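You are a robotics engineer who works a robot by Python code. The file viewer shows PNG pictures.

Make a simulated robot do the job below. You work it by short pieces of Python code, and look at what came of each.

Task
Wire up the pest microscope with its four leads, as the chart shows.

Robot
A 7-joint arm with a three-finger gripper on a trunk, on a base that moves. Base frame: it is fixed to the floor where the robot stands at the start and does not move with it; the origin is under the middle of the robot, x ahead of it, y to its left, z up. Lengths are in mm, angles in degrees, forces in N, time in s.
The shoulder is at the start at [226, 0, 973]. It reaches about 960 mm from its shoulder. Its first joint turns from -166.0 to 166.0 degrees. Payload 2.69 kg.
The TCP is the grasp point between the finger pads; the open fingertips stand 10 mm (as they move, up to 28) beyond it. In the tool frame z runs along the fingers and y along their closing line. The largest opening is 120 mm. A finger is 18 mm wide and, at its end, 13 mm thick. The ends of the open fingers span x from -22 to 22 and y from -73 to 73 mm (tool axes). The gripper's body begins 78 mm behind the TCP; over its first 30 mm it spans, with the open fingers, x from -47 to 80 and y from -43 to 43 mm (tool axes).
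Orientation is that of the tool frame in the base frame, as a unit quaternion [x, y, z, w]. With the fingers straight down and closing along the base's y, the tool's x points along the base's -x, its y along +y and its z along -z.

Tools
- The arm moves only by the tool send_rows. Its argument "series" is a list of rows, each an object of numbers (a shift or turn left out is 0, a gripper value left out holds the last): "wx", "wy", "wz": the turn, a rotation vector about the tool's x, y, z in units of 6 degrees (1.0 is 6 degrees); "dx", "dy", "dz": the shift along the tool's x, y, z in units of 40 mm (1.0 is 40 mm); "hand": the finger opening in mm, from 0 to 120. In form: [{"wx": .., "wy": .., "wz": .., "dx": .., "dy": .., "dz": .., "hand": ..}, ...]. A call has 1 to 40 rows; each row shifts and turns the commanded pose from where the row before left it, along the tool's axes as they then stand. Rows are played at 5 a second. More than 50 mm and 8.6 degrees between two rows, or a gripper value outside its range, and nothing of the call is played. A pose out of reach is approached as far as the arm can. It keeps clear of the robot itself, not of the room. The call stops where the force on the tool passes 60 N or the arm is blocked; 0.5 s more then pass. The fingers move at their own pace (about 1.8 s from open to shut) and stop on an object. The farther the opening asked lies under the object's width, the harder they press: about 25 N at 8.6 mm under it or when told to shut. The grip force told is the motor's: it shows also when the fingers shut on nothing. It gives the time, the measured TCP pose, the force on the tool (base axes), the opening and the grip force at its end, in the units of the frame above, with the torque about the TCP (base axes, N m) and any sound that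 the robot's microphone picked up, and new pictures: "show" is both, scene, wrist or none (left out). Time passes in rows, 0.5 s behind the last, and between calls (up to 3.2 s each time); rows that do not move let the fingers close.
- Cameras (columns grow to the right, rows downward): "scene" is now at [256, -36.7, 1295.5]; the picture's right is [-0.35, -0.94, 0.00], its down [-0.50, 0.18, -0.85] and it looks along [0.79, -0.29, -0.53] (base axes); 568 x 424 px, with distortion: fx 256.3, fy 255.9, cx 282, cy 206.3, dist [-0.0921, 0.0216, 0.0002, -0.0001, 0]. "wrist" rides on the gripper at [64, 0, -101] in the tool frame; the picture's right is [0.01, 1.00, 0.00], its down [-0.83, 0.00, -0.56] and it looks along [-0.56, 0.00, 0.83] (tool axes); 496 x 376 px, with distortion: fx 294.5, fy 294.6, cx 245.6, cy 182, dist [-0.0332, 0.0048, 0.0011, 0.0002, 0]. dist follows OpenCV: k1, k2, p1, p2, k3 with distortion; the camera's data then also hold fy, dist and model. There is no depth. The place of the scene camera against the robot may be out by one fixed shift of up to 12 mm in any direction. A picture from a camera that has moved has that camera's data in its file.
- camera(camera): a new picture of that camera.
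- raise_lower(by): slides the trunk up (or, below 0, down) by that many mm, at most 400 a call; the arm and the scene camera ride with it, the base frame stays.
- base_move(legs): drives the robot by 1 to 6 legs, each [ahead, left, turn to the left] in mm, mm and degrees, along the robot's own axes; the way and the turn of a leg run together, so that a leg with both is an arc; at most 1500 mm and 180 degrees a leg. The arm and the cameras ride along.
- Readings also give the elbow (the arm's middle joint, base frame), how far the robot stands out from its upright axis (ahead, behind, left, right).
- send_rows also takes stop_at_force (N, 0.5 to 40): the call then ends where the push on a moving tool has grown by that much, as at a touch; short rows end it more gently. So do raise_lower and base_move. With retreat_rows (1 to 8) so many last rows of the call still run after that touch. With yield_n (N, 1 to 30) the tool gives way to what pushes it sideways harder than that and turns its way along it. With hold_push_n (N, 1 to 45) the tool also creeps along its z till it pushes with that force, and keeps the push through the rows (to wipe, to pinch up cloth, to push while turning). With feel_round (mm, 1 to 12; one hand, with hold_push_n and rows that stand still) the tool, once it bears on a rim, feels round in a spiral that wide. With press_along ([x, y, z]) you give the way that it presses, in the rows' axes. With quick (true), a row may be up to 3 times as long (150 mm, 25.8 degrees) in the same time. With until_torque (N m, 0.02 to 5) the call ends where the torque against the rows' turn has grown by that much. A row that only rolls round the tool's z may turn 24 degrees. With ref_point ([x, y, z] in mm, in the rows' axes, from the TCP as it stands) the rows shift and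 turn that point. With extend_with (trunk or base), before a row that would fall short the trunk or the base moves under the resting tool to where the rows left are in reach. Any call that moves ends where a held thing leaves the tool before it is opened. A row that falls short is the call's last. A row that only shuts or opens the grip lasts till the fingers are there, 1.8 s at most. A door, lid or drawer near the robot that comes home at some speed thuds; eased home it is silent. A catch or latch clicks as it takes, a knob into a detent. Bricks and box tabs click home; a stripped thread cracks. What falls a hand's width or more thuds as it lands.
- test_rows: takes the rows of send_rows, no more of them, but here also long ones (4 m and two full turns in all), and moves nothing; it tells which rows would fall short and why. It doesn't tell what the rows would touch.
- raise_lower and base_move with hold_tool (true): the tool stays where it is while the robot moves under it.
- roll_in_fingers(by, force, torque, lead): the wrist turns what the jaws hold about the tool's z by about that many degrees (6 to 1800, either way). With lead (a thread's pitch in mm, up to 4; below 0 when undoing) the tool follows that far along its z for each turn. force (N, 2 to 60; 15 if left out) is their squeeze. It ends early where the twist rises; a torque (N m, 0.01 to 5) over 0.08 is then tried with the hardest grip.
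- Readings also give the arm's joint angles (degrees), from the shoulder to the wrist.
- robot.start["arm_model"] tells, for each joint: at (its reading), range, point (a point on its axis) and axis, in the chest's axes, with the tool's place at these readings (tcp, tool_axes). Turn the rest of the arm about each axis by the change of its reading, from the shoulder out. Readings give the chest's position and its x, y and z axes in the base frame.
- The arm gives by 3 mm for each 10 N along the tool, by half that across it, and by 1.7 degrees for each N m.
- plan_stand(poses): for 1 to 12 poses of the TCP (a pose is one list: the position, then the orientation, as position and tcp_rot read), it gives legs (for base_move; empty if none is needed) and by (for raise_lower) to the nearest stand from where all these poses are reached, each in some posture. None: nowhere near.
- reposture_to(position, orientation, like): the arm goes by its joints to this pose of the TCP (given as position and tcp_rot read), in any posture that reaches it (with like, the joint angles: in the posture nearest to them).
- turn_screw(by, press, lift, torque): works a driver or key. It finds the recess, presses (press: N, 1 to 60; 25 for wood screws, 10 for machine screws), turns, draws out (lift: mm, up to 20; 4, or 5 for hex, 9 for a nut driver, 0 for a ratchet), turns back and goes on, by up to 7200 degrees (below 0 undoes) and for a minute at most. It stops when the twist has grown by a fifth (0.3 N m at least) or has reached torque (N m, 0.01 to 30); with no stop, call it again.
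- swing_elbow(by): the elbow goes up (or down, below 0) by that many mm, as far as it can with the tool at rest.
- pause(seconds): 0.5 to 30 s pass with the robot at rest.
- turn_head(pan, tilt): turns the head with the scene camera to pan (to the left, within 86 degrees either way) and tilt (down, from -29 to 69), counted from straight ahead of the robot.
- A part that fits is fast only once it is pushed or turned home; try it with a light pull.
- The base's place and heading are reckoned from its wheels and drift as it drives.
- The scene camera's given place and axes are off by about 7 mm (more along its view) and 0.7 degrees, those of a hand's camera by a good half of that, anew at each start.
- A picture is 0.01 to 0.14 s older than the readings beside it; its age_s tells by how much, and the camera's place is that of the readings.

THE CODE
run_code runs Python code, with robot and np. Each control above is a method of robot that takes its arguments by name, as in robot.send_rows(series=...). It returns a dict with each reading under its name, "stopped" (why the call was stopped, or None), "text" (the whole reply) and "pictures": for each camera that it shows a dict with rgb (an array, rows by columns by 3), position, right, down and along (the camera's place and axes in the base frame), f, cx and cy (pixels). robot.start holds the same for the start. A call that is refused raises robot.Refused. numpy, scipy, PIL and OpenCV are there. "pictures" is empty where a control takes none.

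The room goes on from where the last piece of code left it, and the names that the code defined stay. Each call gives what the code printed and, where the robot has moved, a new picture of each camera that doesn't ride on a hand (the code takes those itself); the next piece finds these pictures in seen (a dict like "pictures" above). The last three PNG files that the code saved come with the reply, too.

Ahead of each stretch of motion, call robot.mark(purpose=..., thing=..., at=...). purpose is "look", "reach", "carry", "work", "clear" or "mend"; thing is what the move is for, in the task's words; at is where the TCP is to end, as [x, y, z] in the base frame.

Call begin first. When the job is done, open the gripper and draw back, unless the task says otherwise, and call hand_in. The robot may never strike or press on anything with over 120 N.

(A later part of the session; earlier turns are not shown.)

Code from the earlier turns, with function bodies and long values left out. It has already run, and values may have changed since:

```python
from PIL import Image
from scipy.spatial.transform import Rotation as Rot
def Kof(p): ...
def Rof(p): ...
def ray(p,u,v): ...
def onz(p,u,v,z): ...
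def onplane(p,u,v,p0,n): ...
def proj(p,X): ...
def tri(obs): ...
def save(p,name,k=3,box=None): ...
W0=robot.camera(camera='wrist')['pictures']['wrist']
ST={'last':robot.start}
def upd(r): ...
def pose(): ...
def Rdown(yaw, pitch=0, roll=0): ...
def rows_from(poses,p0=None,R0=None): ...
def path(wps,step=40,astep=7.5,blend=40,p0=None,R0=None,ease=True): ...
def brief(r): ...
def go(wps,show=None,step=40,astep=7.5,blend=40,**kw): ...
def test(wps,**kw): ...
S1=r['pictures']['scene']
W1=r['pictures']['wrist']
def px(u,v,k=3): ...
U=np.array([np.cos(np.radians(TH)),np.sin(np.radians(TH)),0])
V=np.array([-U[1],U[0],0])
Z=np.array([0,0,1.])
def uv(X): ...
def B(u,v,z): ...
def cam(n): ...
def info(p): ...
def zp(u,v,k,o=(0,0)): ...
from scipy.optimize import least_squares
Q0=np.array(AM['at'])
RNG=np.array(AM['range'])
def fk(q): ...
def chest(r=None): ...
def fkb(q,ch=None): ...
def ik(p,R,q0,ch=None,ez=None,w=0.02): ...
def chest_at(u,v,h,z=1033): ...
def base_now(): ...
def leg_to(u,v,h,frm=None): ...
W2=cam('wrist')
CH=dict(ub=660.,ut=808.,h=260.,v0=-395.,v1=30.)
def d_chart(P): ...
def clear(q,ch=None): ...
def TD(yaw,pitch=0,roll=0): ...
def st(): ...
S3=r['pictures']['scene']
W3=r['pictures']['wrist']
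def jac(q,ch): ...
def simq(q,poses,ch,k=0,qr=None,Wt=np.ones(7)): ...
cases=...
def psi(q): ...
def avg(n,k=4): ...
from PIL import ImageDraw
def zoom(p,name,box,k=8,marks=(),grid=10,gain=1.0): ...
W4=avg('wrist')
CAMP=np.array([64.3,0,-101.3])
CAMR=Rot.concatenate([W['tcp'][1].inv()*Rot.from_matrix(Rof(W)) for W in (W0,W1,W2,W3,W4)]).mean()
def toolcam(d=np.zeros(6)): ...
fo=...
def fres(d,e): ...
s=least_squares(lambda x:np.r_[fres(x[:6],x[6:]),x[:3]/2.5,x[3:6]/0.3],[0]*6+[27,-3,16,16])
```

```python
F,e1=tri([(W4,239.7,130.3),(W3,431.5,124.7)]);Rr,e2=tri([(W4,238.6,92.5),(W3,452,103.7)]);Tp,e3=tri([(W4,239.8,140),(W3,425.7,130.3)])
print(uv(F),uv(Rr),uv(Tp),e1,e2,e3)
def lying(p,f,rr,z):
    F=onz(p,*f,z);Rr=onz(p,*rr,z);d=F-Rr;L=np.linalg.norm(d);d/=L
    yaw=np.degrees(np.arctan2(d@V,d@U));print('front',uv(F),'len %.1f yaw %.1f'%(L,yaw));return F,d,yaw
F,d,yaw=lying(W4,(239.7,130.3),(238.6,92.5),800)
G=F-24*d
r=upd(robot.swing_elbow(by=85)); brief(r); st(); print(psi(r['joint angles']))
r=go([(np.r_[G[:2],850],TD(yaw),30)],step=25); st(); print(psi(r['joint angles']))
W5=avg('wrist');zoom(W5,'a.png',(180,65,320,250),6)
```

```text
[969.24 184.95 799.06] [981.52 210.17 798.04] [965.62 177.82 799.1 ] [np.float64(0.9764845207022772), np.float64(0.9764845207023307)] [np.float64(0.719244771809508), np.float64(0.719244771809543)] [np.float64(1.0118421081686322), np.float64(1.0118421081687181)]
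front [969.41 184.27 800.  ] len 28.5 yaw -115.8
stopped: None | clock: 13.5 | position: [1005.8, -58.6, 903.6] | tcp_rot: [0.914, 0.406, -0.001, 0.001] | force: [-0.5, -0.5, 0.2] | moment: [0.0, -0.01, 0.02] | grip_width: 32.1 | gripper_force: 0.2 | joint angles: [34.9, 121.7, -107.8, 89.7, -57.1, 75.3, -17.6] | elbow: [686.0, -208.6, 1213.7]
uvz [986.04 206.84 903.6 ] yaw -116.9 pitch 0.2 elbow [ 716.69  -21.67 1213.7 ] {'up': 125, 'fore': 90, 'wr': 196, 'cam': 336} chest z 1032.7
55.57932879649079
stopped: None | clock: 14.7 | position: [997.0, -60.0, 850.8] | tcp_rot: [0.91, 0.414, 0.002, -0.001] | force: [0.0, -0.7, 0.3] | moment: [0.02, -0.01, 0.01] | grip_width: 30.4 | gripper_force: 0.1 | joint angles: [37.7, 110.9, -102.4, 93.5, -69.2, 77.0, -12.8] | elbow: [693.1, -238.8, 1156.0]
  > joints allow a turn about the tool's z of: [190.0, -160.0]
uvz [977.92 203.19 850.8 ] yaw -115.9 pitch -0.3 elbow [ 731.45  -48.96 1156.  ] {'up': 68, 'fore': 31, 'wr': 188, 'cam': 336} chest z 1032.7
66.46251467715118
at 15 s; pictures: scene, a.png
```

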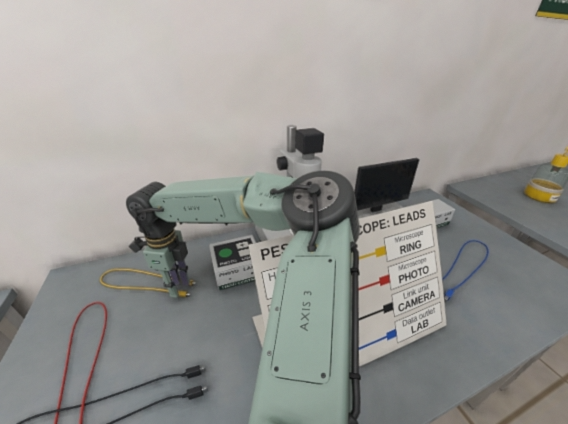

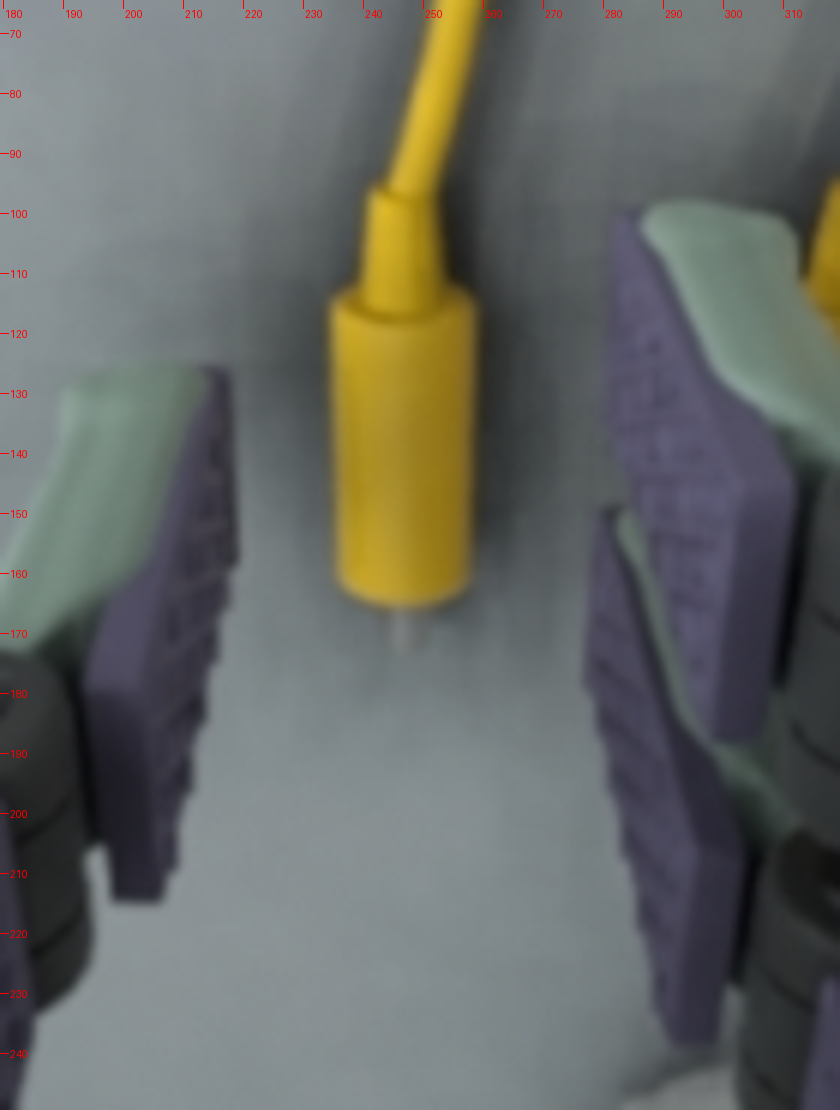

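```python
F,e1=tri([(W4,239.7,130.3),(W3,431.5,124.7),(W5,246.7,160.5)]);Rr,e2=tri([(W4,238.6,92.5),(W3,452,103.7),(W5,246.7,115)])
print(uv(F),uv(Rr),np.round(e1,1),np.round(e2,1))
F,d,yaw=lying(W5,(246.7,160.5),(246.7,115),798.5)
print('dia',24/294.5*np.dot(Rr-W5['position'],W5['along']))
def ikpsi(p,R,q0,ps,ch=None):
    def f(q):
        a,A,pts=fkb(q,ch); return [*(a-p),*((R.inv()*A).as_rotvec(degrees=True)*5),psi(q)-ps]
    s=least_squares(f,q0); return s.x,np.linalg.norm(s.fun)
TZ=792.5;CH.update(h=261.)
G=F-24*d
q=np.array(ST['last']['joint angles'])
for ps in (66,72,80):
    x,e=ikpsi(np.r_[G[:2],822],TD(yaw),q,ps);print(ps,x.round(),e,clear(x))
Sx=seen['scene'];_,_,pts=fkb(q)
zoom(Sx,'a.png',(110,150,380,330),5,marks=proj(Sx,np.r_[pts,pts[4]+np.linspace(0,1,6)[:,None]*(pts[5]-pts[4]),[B(808,30,1053),B(808,-390,1053),B(660,30,793)]]),grid=20)
```

```text
[969.12 185.04 799.2 ] [981.24 210.24 798.42] [1.  0.9 0.2] [0.8 0.8 0.3]
front [968.8  184.77 798.5 ] len 28.2 yaw -115.5
dia 12.925828632050296
66 [  37.  109. -105.   94.  -71.   75.  -12.] 1.3827108539031112e-09 {'up': np.float64(57.86107698532996), 'fore': np.float64(17.77439332414744), 'wr': np.float64(190.71505654245587), 'cam': np.float64(344.5717647257052)}
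72 [  38.  105. -101.   94.  -76.   79.  -11.] 1.7311536311925836e-13 {'up': np.float64(38.96328034647331), 'fore': np.float64(-0.06628629893018001), 'wr': np.float64(190.71370933171926), 'cam': np.float64(344.5717647261101)}
80 [ 38.  99. -95.  94. -81.  85. -10.] 5.373279763755902e-13 {'up': np.float64(17.788197672726), 'fore': np.float64(-25.968570501975485), 'wr': np.float64(190.71248681256094), 'cam': np.float64(344.57176472611013)}
at 15 s; pictures: a.png
```

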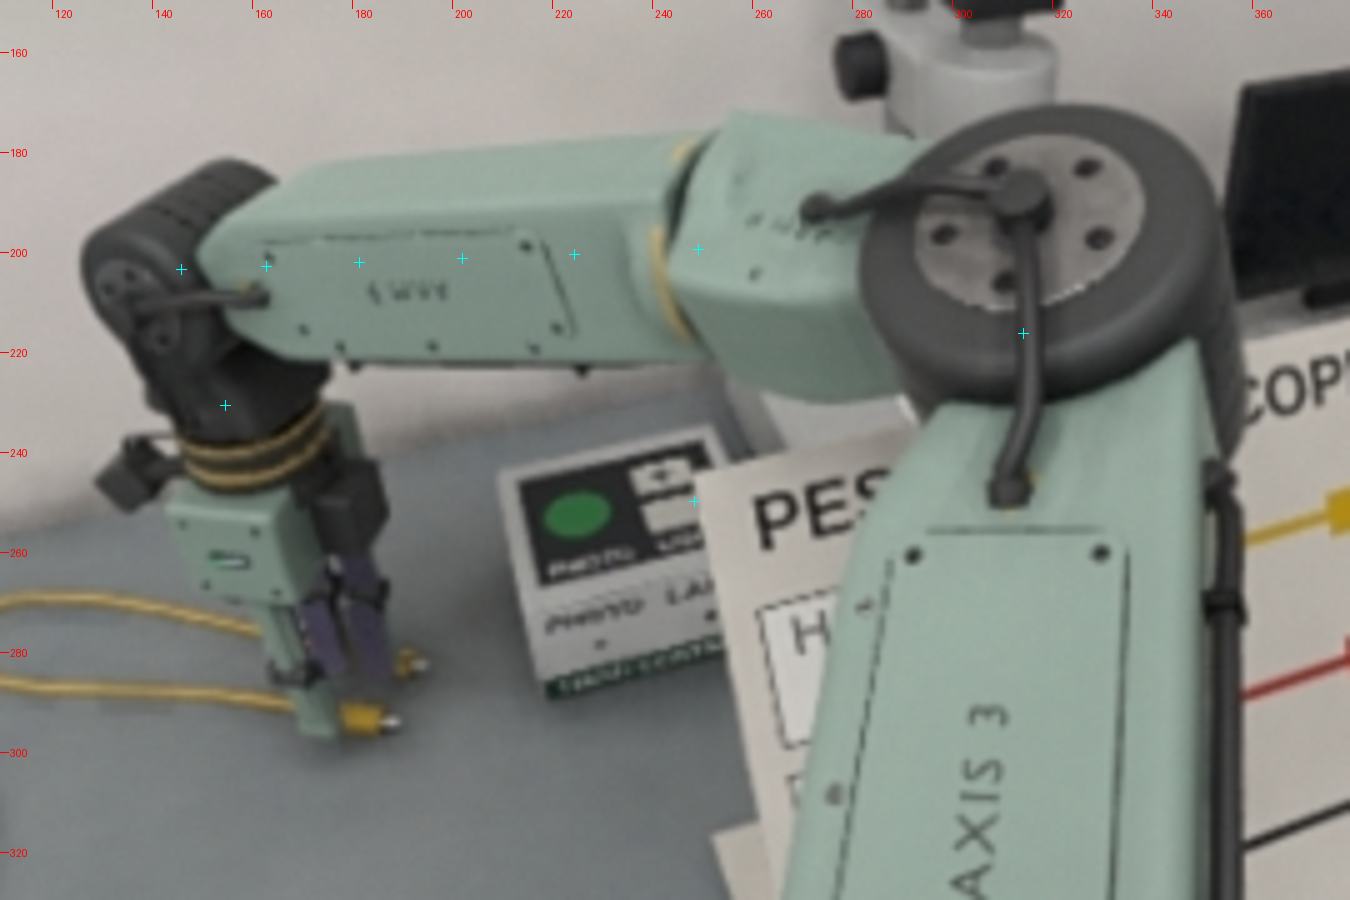

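```python
def stp():
    st(); print('psi %.1f'%psi(ST['last']['joint angles']))
r=upd(robot.swing_elbow(by=70)); brief(r); stp()
p0,R0=pose()
r=go([(np.r_[G[:2],824],TD(yaw),None)],step=14); stp()
W6=avg('wrist');zoom(W6,'a.png',(180,65,320,250),6)
```

```text
stopped: None | clock: 15.6 | position: [997.0, -60.0, 850.3] | tcp_rot: [0.91, 0.414, 0.001, 0.0] | force: [-0.1, -1.0, 0.2] | moment: [-0.01, -0.02, -0.05] | grip_width: 30.4 | gripper_force: 0.1 | joint angles: [32.5, 123.7, -117.8, 93.5, -54.1, 65.0, -19.6] | elbow: [689.8, -199.7, 1219.0]
uvz [977.92 203.19 850.3 ] yaw -115.9 pitch -0.1 elbow [ 718.02  -12.09 1219.  ] {'up': 130, 'fore': 81, 'wr': 187, 'cam': 334} chest z 1031.2
psi 47.7
stopped: None | clock: 16.7 | position: [1000.0, -56.5, 829.2] | tcp_rot: [0.909, 0.417, 0.0, 0.0] | force: [-3.1, -2.5, 8.7] | moment: [-0.02, 0.07, -0.06] | grip_width: 29.9 | gripper_force: 0.1 | joint angles: [33.5, 117.4, -113.5, 93.2, -61.7, 67.8, -16.0] | elbow: [696.6, -214.3, 1185.4]
  > joints allow a turn about the tool's z of: [190.0, -160.0]
uvz [979.9  207.35 829.2 ] yaw -115.5 pitch 0.0 elbow [ 728.41  -24.4  1185.4 ] {'up': 96, 'fore': 50, 'wr': 192, 'cam': 344} chest z 1030.9
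psi 54.6
at 17 s; pictures: scene, a.png
```

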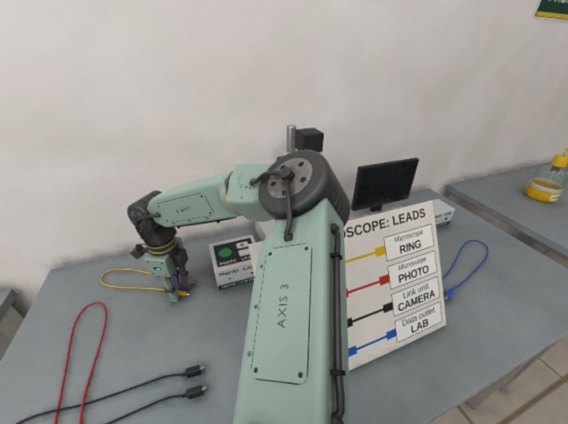

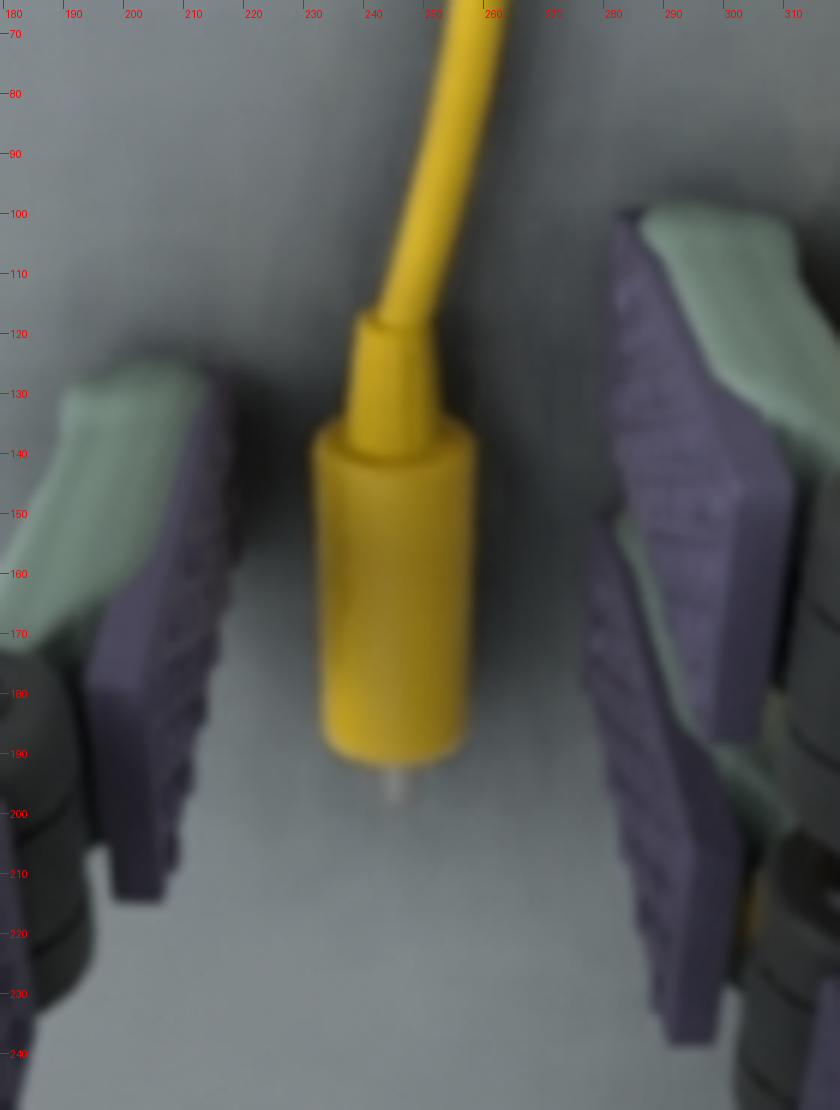

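```python
def rows(series,**kw):
    r=upd(robot.send_rows(series=series,**kw)); brief(r); stp(); return r
r=rows([dict(dx=2.2/40,dy=-1.5/40,dz=-6/40)])
W7=avg('wrist');zoom(W7,'a.png',(180,65,320,250),6)
```

```text
stopped: None | clock: 17.3 | position: [999.4, -53.8, 831.0] | tcp_rot: [0.909, 0.417, 0.0, 0.001] | force: [-0.1, -0.3, -0.7] | moment: [-0.02, 0.0, -0.01] | grip_width: 30.4 | gripper_force: 0.1 | joint angles: [33.7, 116.6, -112.4, 93.3, -62.7, 68.6, -15.2] | elbow: [698.3, -219.0, 1184.1]
  > joints allow a turn about the tool's z of: [190.0, -160.0]
uvz [978.61 209.8  831.  ] yaw -115.5 pitch 0.0 elbow [ 731.28  -28.49 1184.1 ] {'up': 95, 'fore': 50, 'wr': 194, 'cam': 346} chest z 1034.0
psi 55.9
at 17 s; pictures: scene, a.png
```

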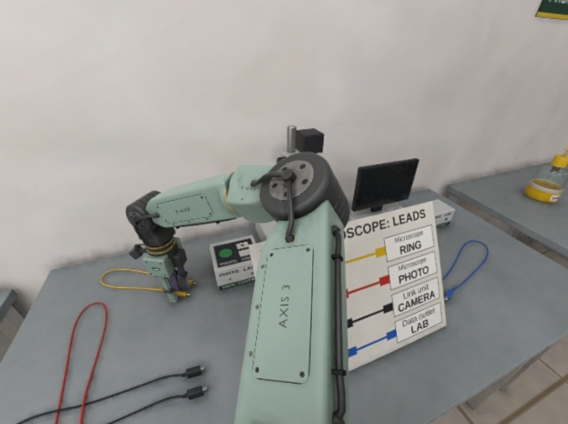

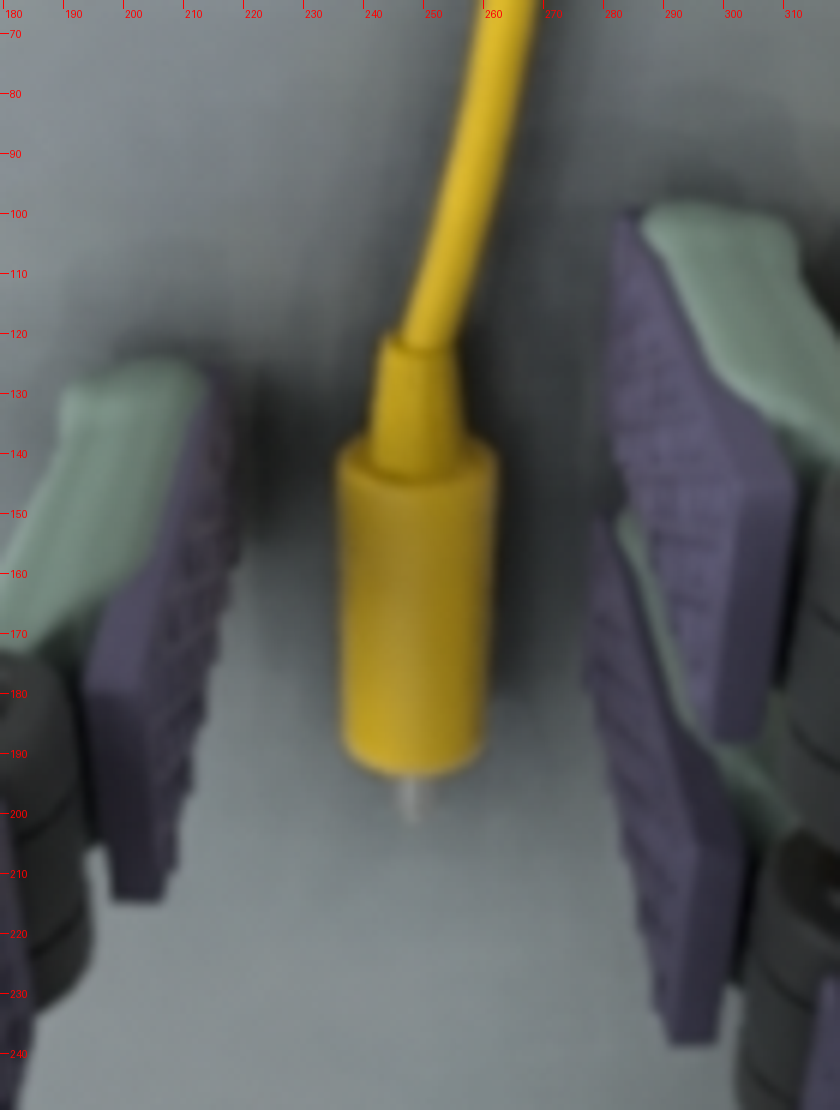

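```python
r=rows([dict(hand=0),dict()])
W8=avg('wrist');zoom(W8,'a.png',(180,65,320,250),6)
```

```text
stopped: None | clock: 18.2 | position: [999.4, -54.0, 830.8] | tcp_rot: [0.909, 0.417, 0.0, 0.001] | force: [0.3, 0.2, -0.2] | moment: [-0.02, -0.02, 0.0] | grip_width: 13.0 | gripper_force: 25.1 | joint angles: [33.7, 116.6, -112.4, 93.3, -62.7, 68.6, -15.3] | elbow: [698.3, -219.0, 1184.1]
  > mean force: [0.1, 0.14, -0.04]
  > joints allow a turn about the tool's z of: [190.0, -160.0]
uvz [978.66 209.61 830.8 ] yaw -115.5 pitch 0.0 elbow [ 731.28  -28.49 1184.1 ] {'up': 95, 'fore': 50, 'wr': 194, 'cam': 346} chest z 1034.1
psi 55.9
at 18 s; pictures: scene, a.png
```

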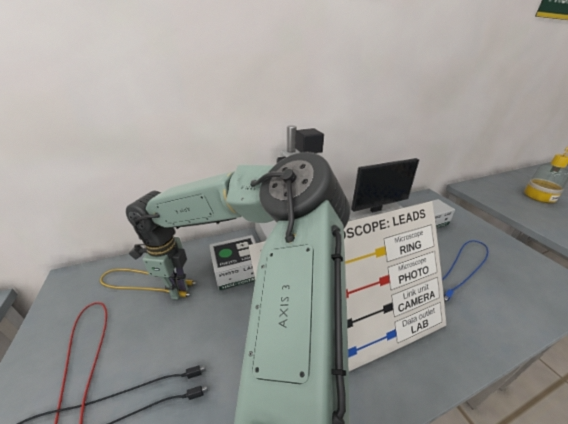

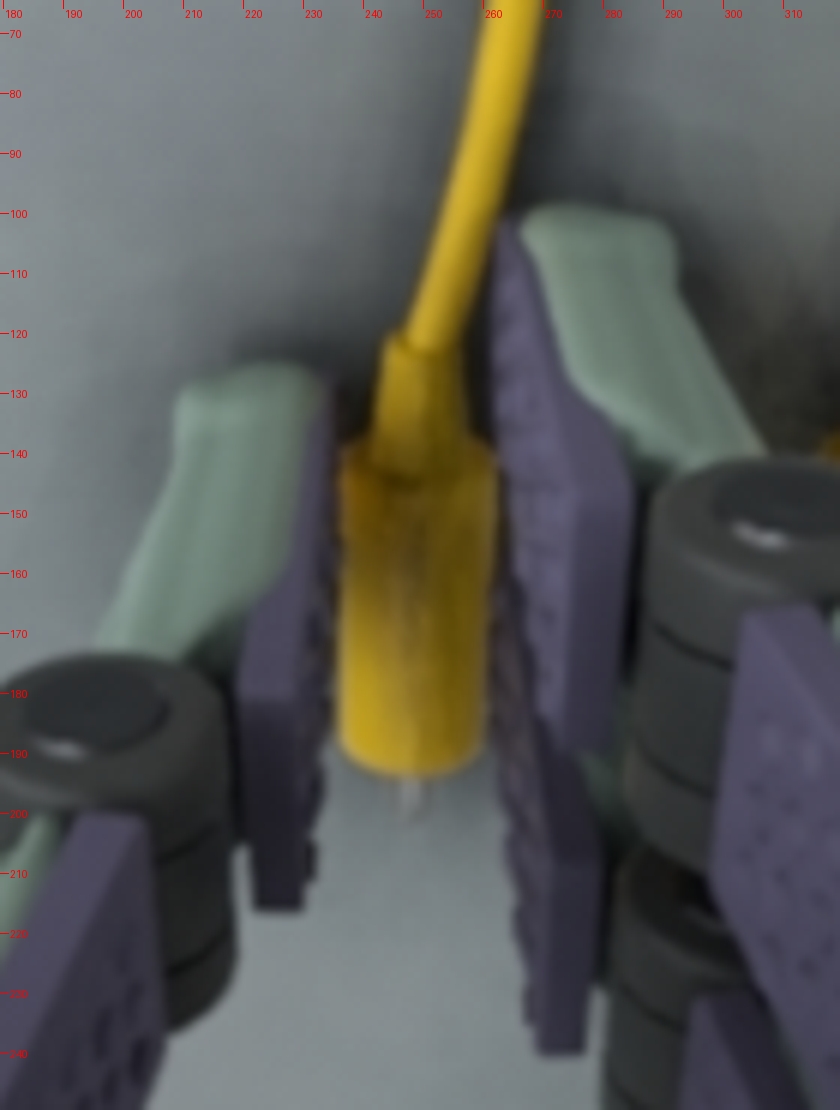

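```python
p,R=W3['tcp']
mk=p+R.apply([[0,0,0],[0,0,28],[64,0,-101],[80,0,-78],[80,0,-108],[100,0,-108],[100,0,-140],[80,0,-140],[0,0,-78],[0,0,-165],[-47,-43,-78],[0,0,-235]])
zoom(S3,'a.png',(0,140,180,370),5,marks=proj(S3,mk),grid=20)
p,R=W1['tcp']
mk=p+R.apply([[0,0,0],[0,30,28],[0,-30,28],[64,0,-101],[80,0,-78],[80,0,-108],[100,0,-108],[100,0,-140],[80,0,-140],[0,0,-165],[0,0,-235]])
zoom(S1,'b.png',(400,100,568,330),5,marks=proj(S1,mk),grid=20)
```

```text
at 18 s; pictures: a.png, b.png
```

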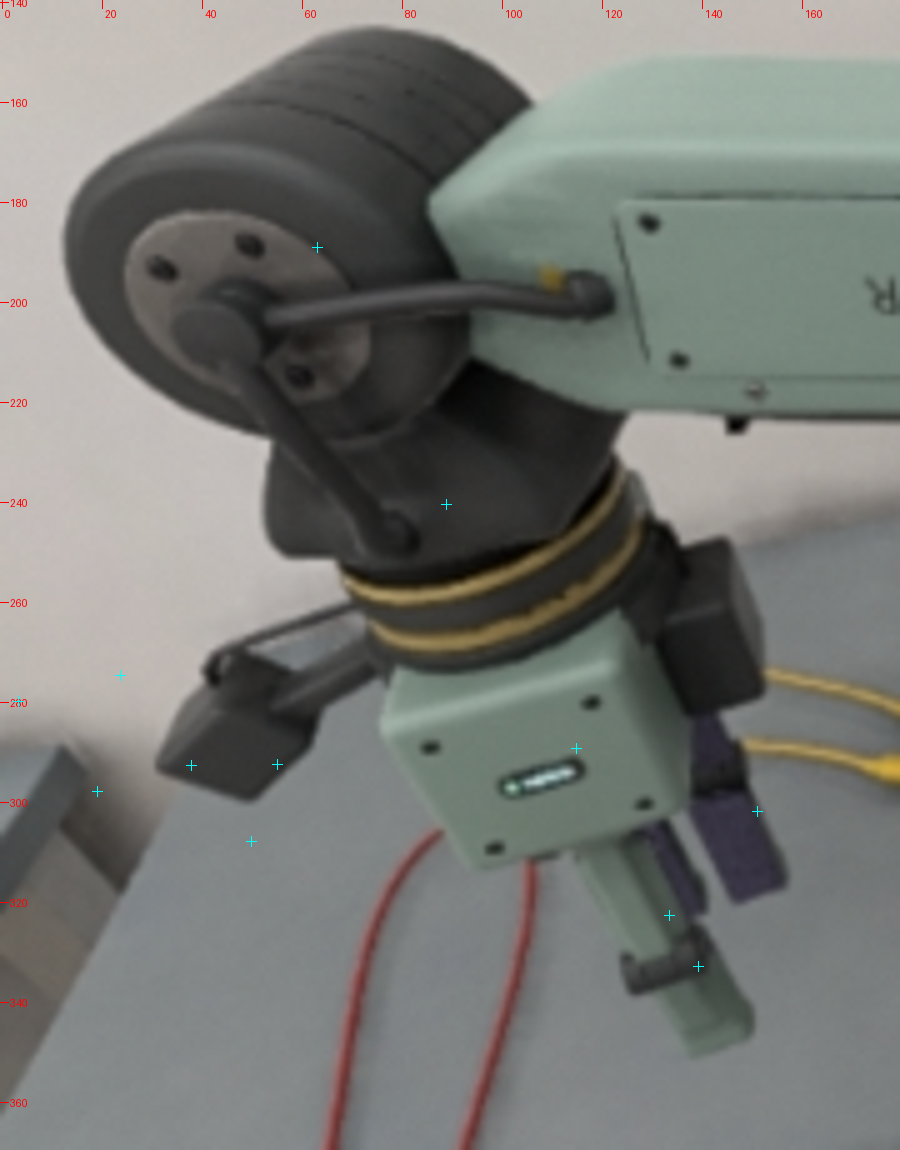

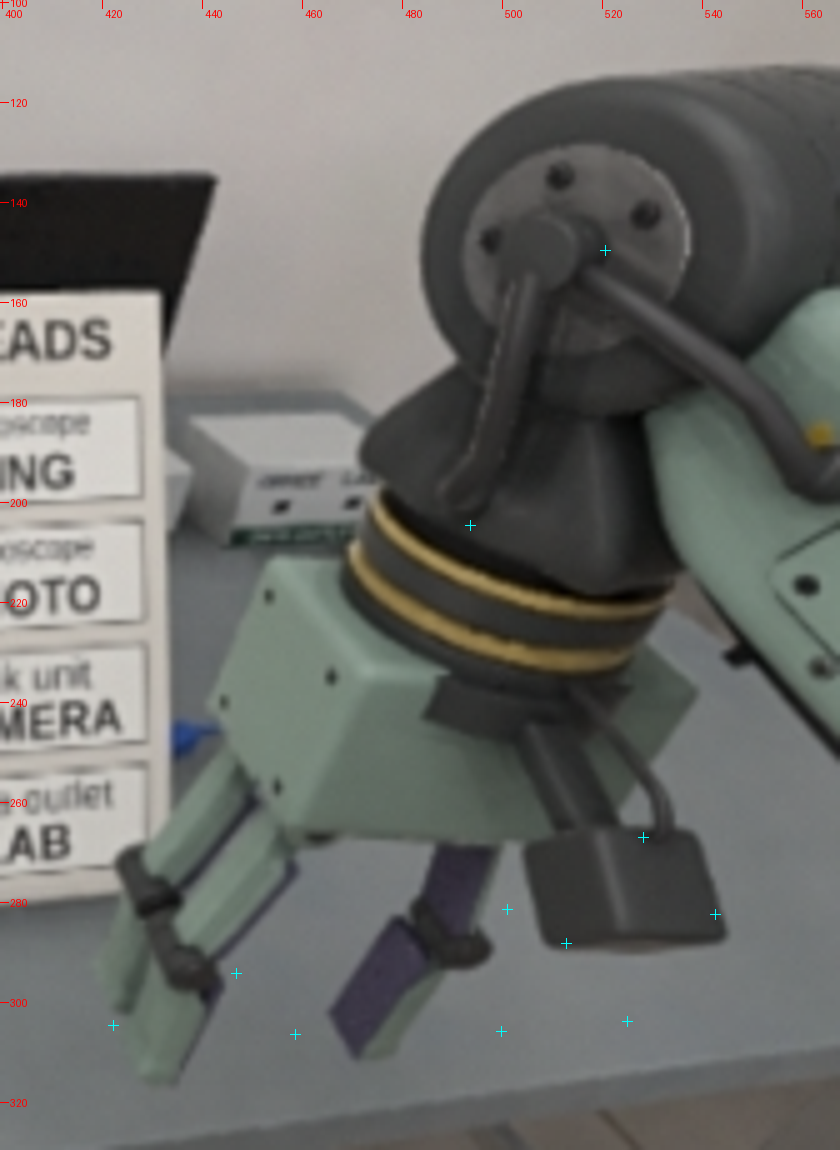

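```python
TZ=799.;CH.update(h=261.,ub=658.,ut=807.)
def clear(q,ch=None):
    p,R,pts=fkb(q,ch); s=np.linspace(0,1,25)[:,None]
    seg=lambda a,b:a+(b-a)*s
    return dict(up=d_chart(seg(pts[1],pts[3])).min()-50,fore=min(d_chart(seg(pts[4],pts[5])).min(),d_chart(seg(pts[3],pts[4])).min()-10)-38,wr=d_chart(seg(pts[5],p+R.apply([0,0,-90]))).min()-55,cam=d_chart(p+R.apply([[90,y,z] for y in(-20,20) for z in(-100,-128)])).min())
def predict(wps,q=None,ch=None,ps=None,verbose=True,**kw):
    q=np.array(q if q is not None else ST['last']['joint angles'],float); p0,R0,_=fkb(q,ch); ps=ps or psi(q); mins={}
    for p,R,h in path(wps,p0=p0,R0=R0,**kw):
        dd=0.25*(np.linalg.norm(p-p0)+2*np.degrees((R0.inv()*R).magnitude())); ps+=np.clip(80-ps,-dd,dd); p0,R0=p,R
        q,e=ikpsi(p,R,q,ps,ch); c=clear(q,ch); c['lim']=np.min(np.minimum(q-RNG[:,0],RNG[:,1]-q)); c['err']=-e
        for k,v in c.items(): mins[k]=min(mins.get(k,1e9),v)
    if verbose: print('end',q.round(),'psi %.0f'%ps,'min',{k:round(float(v)) for k,v in mins.items()})
    return q
w=[(B(977,205,900),TD(-112),None),(B(925,150,915),TD(-60),None),(B(915,90,910),TD(-20),None)]
predict(w,step=30);
```

```text
end [  60.  106.  -85.  106.  -74.   90. -112.] psi 80 min {'up': 54, 'fore': 26, 'wr': 69, 'cam': 76, 'lim': 9, 'err': 0}
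at 18 s; pictures: none, as the robot has not moved
```

```python
robot.mark(purpose='carry',thing='yellow lead to hand control LAMP',at=B(925,0,862).round().tolist())
r=go(w,step=30);stp()
W9=avg('wrist');save(W9,'a.png',3)
```

```text
stopped: None | clock: 21.9 | position: [908.5, -152.2, 909.7] | tcp_rot: [0.302, 0.953, 0.0, -0.002] | force: [-0.3, 0.5, 0.7] | moment: [0.01, 0.01, 0.01] | grip_width: 13.0 | gripper_force: 24.9 | joint angles: [59.1, 104.1, -83.8, 105.8, -74.6, 92.1, -112.1] | elbow: [587.2, -317.3, 1123.4]
  > joints allow a turn about the tool's z of: [290.0, -60.0]
uvz [916.65  91.03 909.7 ] yaw -20.0 pitch -0.2 elbow [ 649.8  -152.45 1123.4 ] {'up': 116, 'fore': 40, 'wr': 71, 'cam': 78} chest z 1030.7
psi 82.2
at 22 s; pictures: scene, a.png
```

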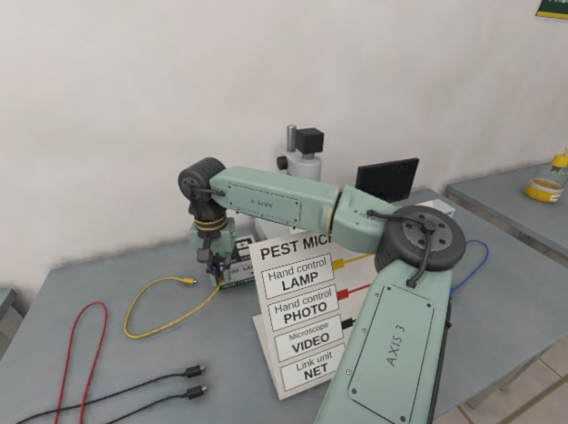

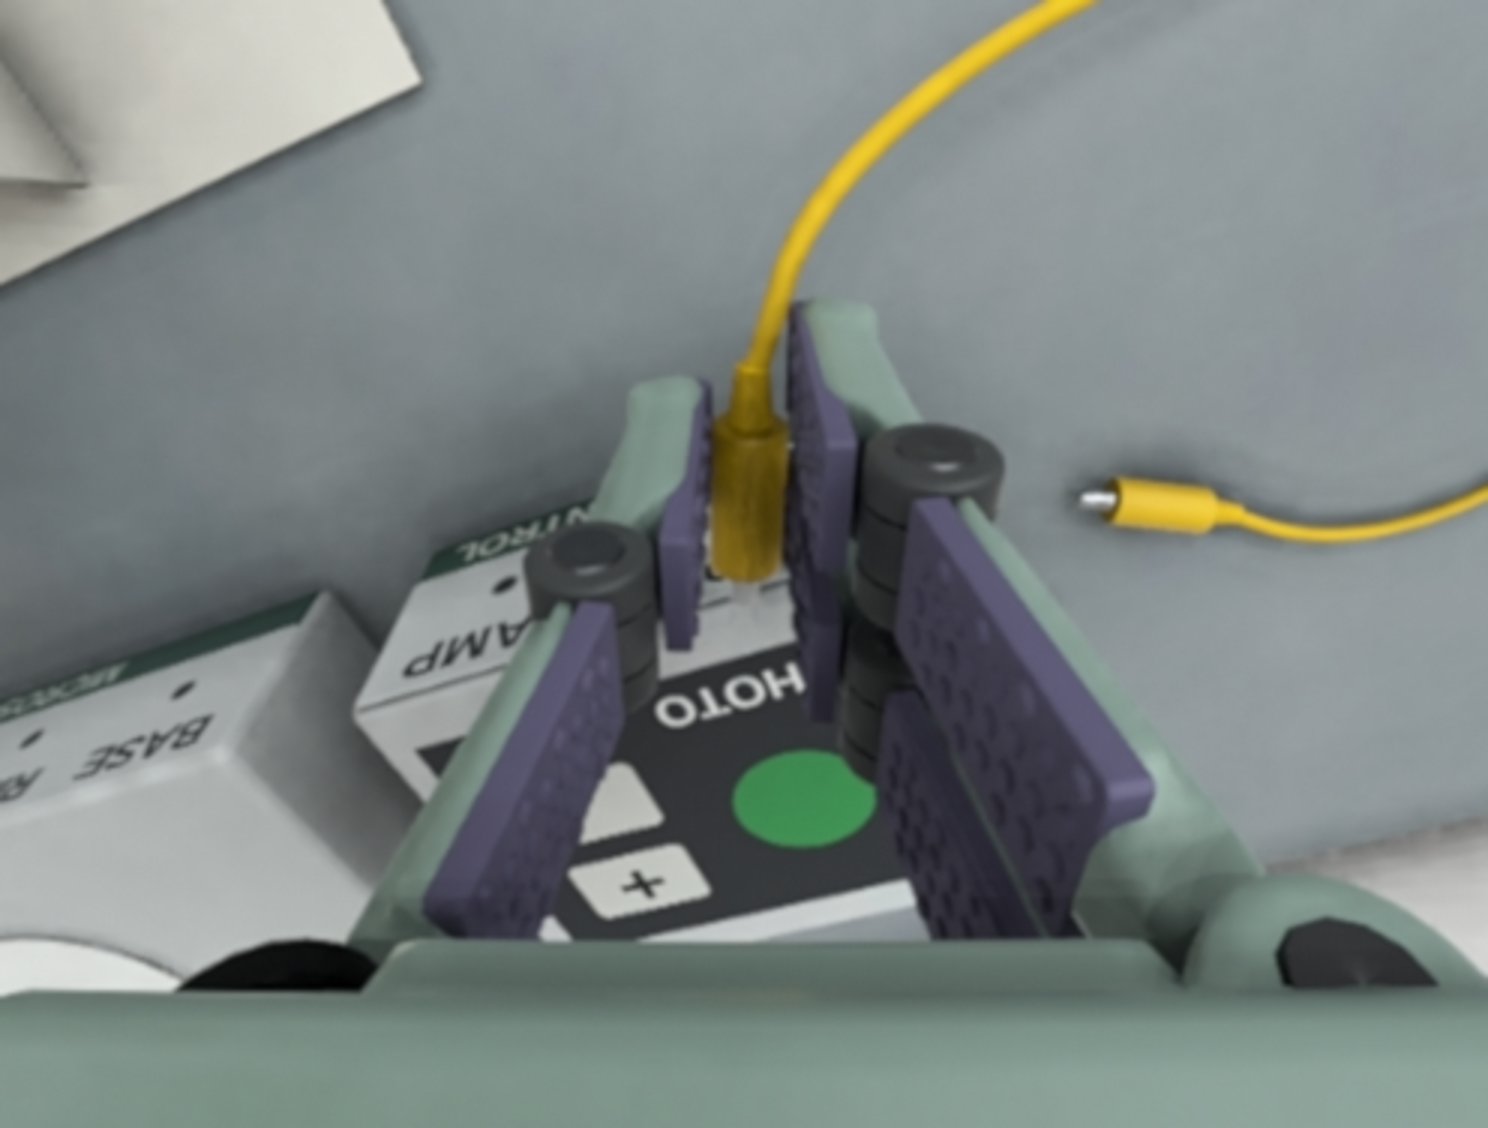

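```python
TC=793.5  # table height as the hand camera sees it
for n,b in dict(hcR=(438,548),hcM=(590,499),micL=(329,590),micM=(0,697),foot=(422,82),footM=(0,286)).items(): print(n,uv(onz(W9,*px(*b),TC)))
print('foot',uv(tri([(W4,*px(621,845)),(W3,*px(895,647)),(W9,*px(422,82))])[0]))
print('green',uv(tri([(W3,*px(1379,740)),(W9,*px(805,799))])[0]))
print('plus',uv(tri([(W3,*px(1358,827)),(W9,*px(643,883))])[0]))
zoom(W9,'a.png',(100,150,220,260),9);zoom(W9,'b.png',(0,185,120,290),9)
```

```text
hcR [962.12 -21.98 793.5 ]
hcM [962.07  28.06 793.5 ]
micL [964.34 -62.07 793.5 ]
micM [ 964.59 -197.25  793.5 ]
foot [851.23  38.08 793.5 ]
footM [853.82 -87.27 793.5 ]
foot [850.15  36.83 792.33]
green [1021.52   69.35  865.44]
plus [1039.65   18.37  864.67]
at 22 s; pictures: a.png, b.png
```

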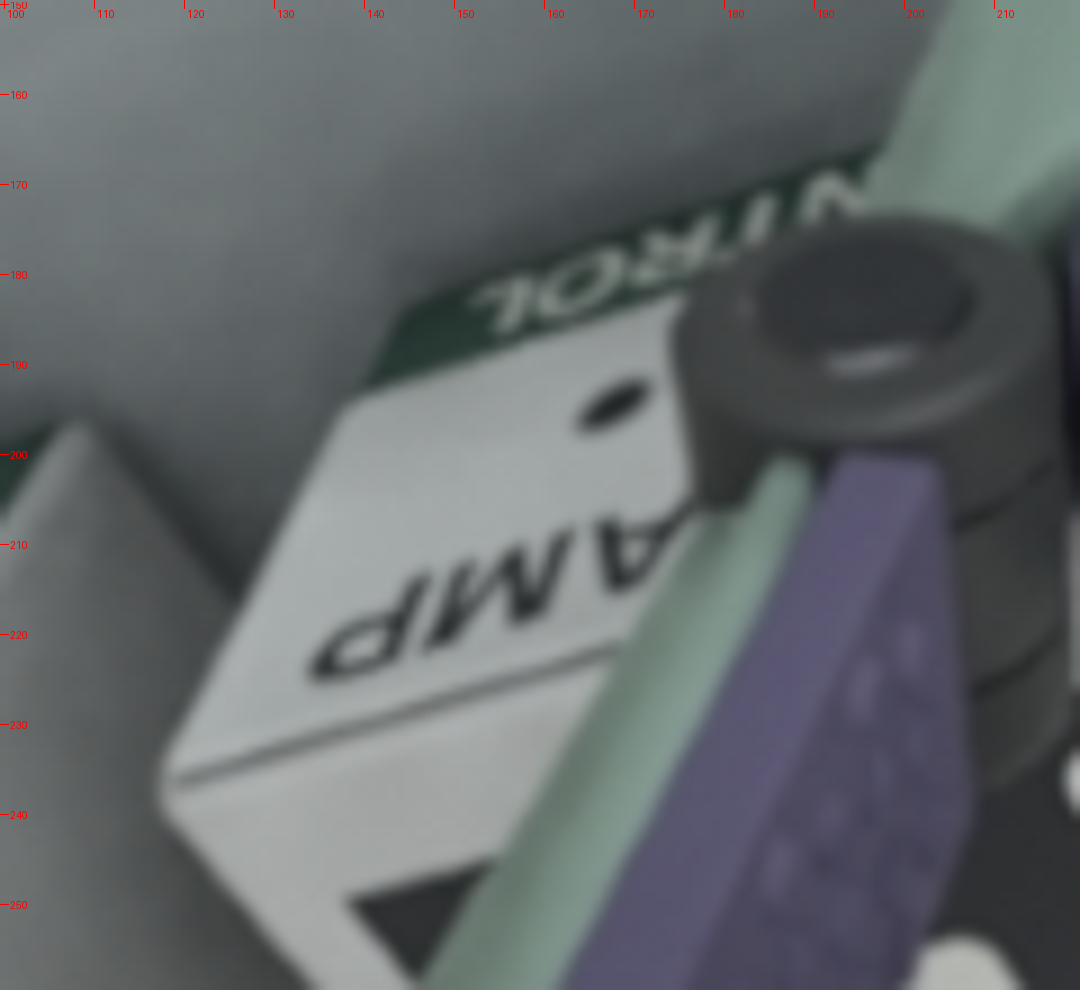

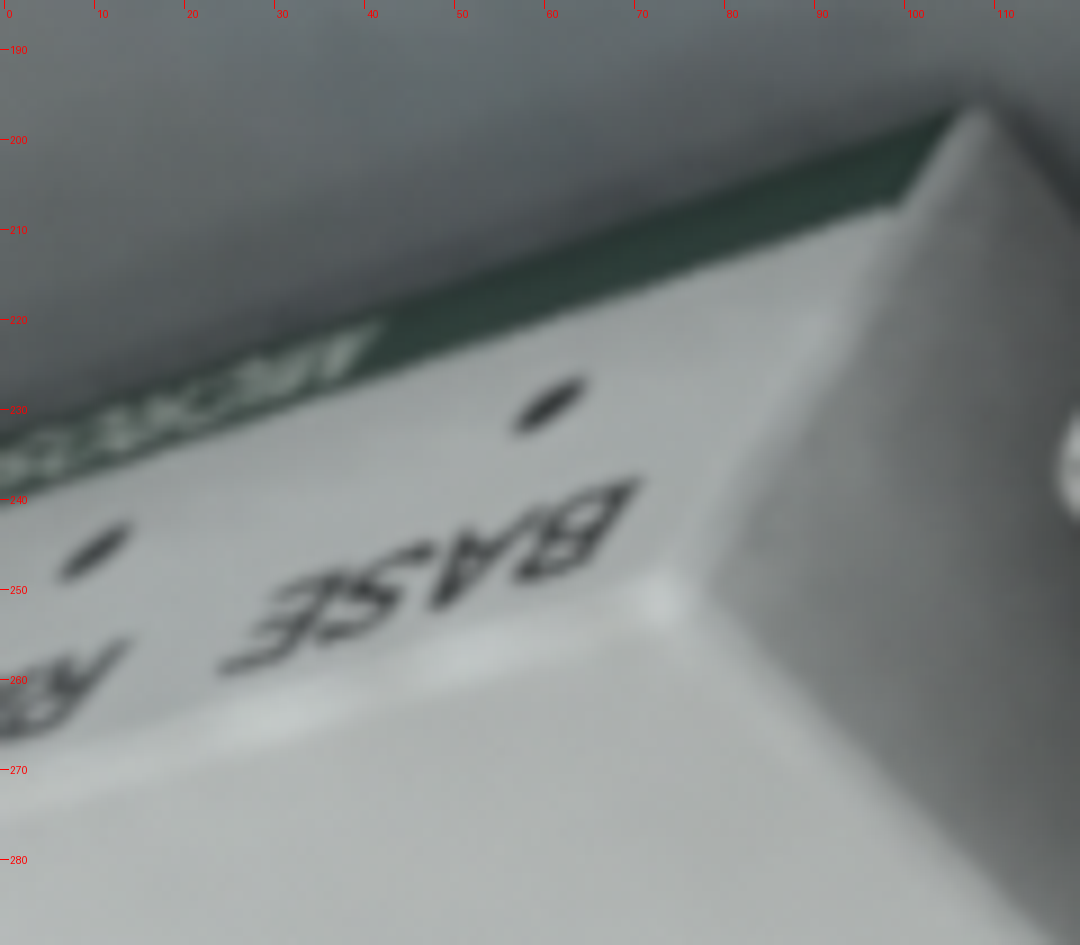

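```python
for uu in (962,964.5):
    for n,b in dict(LAMP=(167.7,194.6),BASE=(60.6,229.6),RING=(10.2,245.8),top=(118,238),mictop=(73,251),band=(139,193)).items(): print(uu,n,uv(onplane(W9,*b,B(uu,0,0),U)))
def intool(p,X): # world -> nominal tool frame through the picture's own camera pose
    c=Rof(p).T@(np.array(X)-p['position']); return CAMP+CAMR.apply(c)
TCAM=toolcam()
# plug on the table just before the grip
for n,b in dict(front=(248,188),rear=(249.3,141.5),tip=(248,201)).items():
    X=onz(W8,*b,TC+6.5);print(n,intool(W8,X))
zoom(W9,'a.png',(215,110,285,220),9)
```

```text
962 LAMP [962.     8.59 826.5 ]
962 BASE [962.   -92.98 829.86]
962 RING [ 962.   -148.02  831.09]
962 top [962.   -21.1  864.19]
962 mictop [962.   -59.48 864.49]
962 band [962.   -23.23 809.46]
964.5 LAMP [964.5    6.17 822.13]
964.5 BASE [964.5  -97.79 825.57]
964.5 RING [ 964.5  -154.12  826.83]
964.5 top [964.5  -24.22 860.71]
964.5 mictop [964.5  -63.5  861.02]
964.5 band [964.5  -26.4  804.69]
front [-27.75   1.61  30.38]
rear [ 0.23  2.   30.33]
tip [-36.68   1.69  30.39]
at 22 s; pictures: a.png
```

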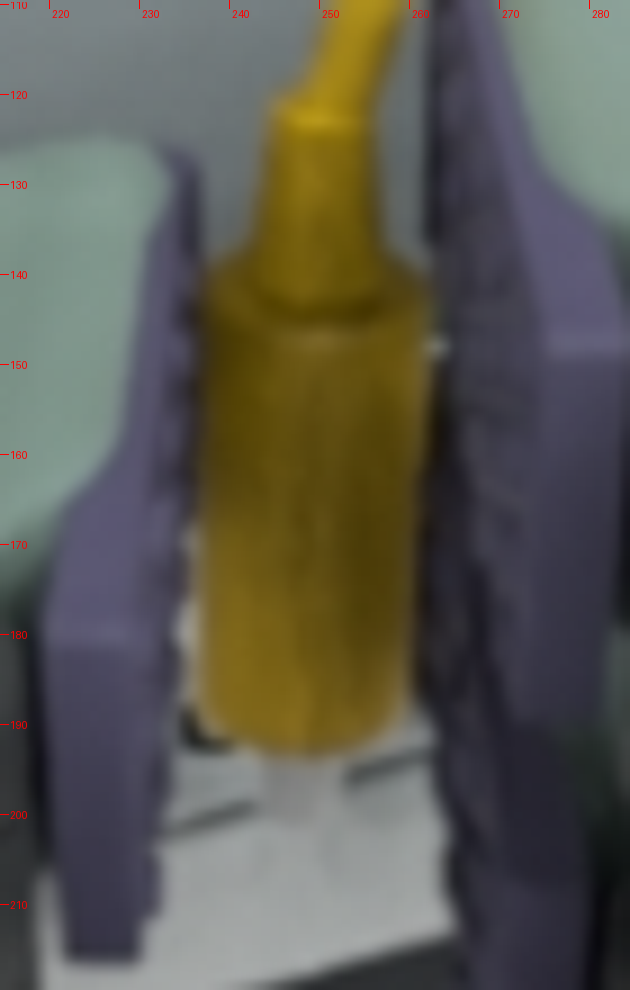

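```python
w=[(B(914,7,905),TD(0),None)]
q=predict(w,step=30)
x,e=ikpsi(B(914,7,905),TD(0),q,82);print(x.round(),clear(x))
for z,ps in [(905,62),(857,72),(857,78),(857,60)]:
    x,e=ikpsi(B(914,7,z),TD(0),q,ps);print(z,ps,x.round(),clear(x))
```

```text
end [  68.  106.  -86.  104.  -74.   90. -143.] psi 80 min {'up': 129, 'fore': 42, 'wr': 52, 'cam': 27, 'lim': 18, 'err': 0}
[  68.  104.  -85.  104.  -75.   92. -143.] {'up': np.float64(154.68876218165502), 'fore': np.float64(38.599584188810084), 'wr': np.float64(52.00475153711605), 'cam': np.float64(28.149688296225765)}
905 62 [  68.  120.  -97.  104.  -62.   77. -149.] {'up': np.float64(207.2930490926583), 'fore': np.float64(67.55736802384699), 'wr': np.float64(52.006417962213106), 'cam': np.float64(28.14968829622345)}
857 72 [  68.  109.  -95.  106.  -73.   80. -144.] {'up': np.float64(166.07638585397834), 'fore': np.float64(15.806555896354467), 'wr': np.float64(52.00769080856753), 'cam': np.float64(51.9471552814044)}
857 78 [  68.  104.  -91.  106.  -77.   85. -143.] {'up': np.float64(151.57663036288594), 'fore': np.float64(6.143196352827317), 'wr': np.float64(52.00711776450913), 'cam': np.float64(51.947155281404704)}
857 60 [  66.  118. -103.  106.  -65.   71. -148.] {'up': np.float64(192.0401441064934), 'fore': np.float64(31.75921134794183), 'wr': np.float64(52.00944604901886), 'cam': np.float64(51.947155281284715)}
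at 22 s; pictures: none, as the robot has not moved
```

```python
r=go([(B(914,20,900),TD(0),None),(B(914,7,886),TD(0),None)],step=30,blend=15);stp()
W10=avg('wrist')
r=upd(robot.swing_elbow(by=130)); brief(r); stp()
save(W10,'a.png',3)
```

```text
stopped: None | clock: 23.3 | position: [883.4, -231.6, 886.8] | tcp_rot: [0.132, 0.991, 0.001, 0.002] | force: [-1.2, 1.3, 0.1] | moment: [0.03, 0.01, -0.01] | grip_width: 13.0 | gripper_force: 25.1 | joint angles: [67.9, 99.6, -84.1, 105.0, -79.1, 92.9, -141.9] | elbow: [538.6, -340.3, 1094.0]
  > joints allow a turn about the tool's z of: [320.0, -30.0]
uvz [913.22   7.83 886.8 ] yaw 0.0 pitch 0.2 elbow [ 608.92 -187.38 1094.  ] {'up': 140, 'fore': 15, 'wr': 51, 'cam': 37} chest z 1030.8
psi 85.9
stopped: None | clock: 24.6 | position: [883.7, -231.6, 886.7] | tcp_rot: [0.132, 0.991, 0.001, 0.002] | force: [1.0, -0.9, 0.6] | moment: [0.02, 0.03, 0.01] | grip_width: 13.0 | gripper_force: 24.6 | joint angles: [66.0, 123.7, -103.8, 104.9, -59.0, 70.2, -150.5] | elbow: [541.4, -286.3, 1226.7]
uvz [913.51   7.9  886.7 ] yaw 0.0 pitch 0.2 elbow [ 597.48 -134.53 1226.7 ] {'up': 217, 'fore': 58, 'wr': 51, 'cam': 37} chest z 1031.2
psi 55.2
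at 25 s; pictures: scene, a.png
```

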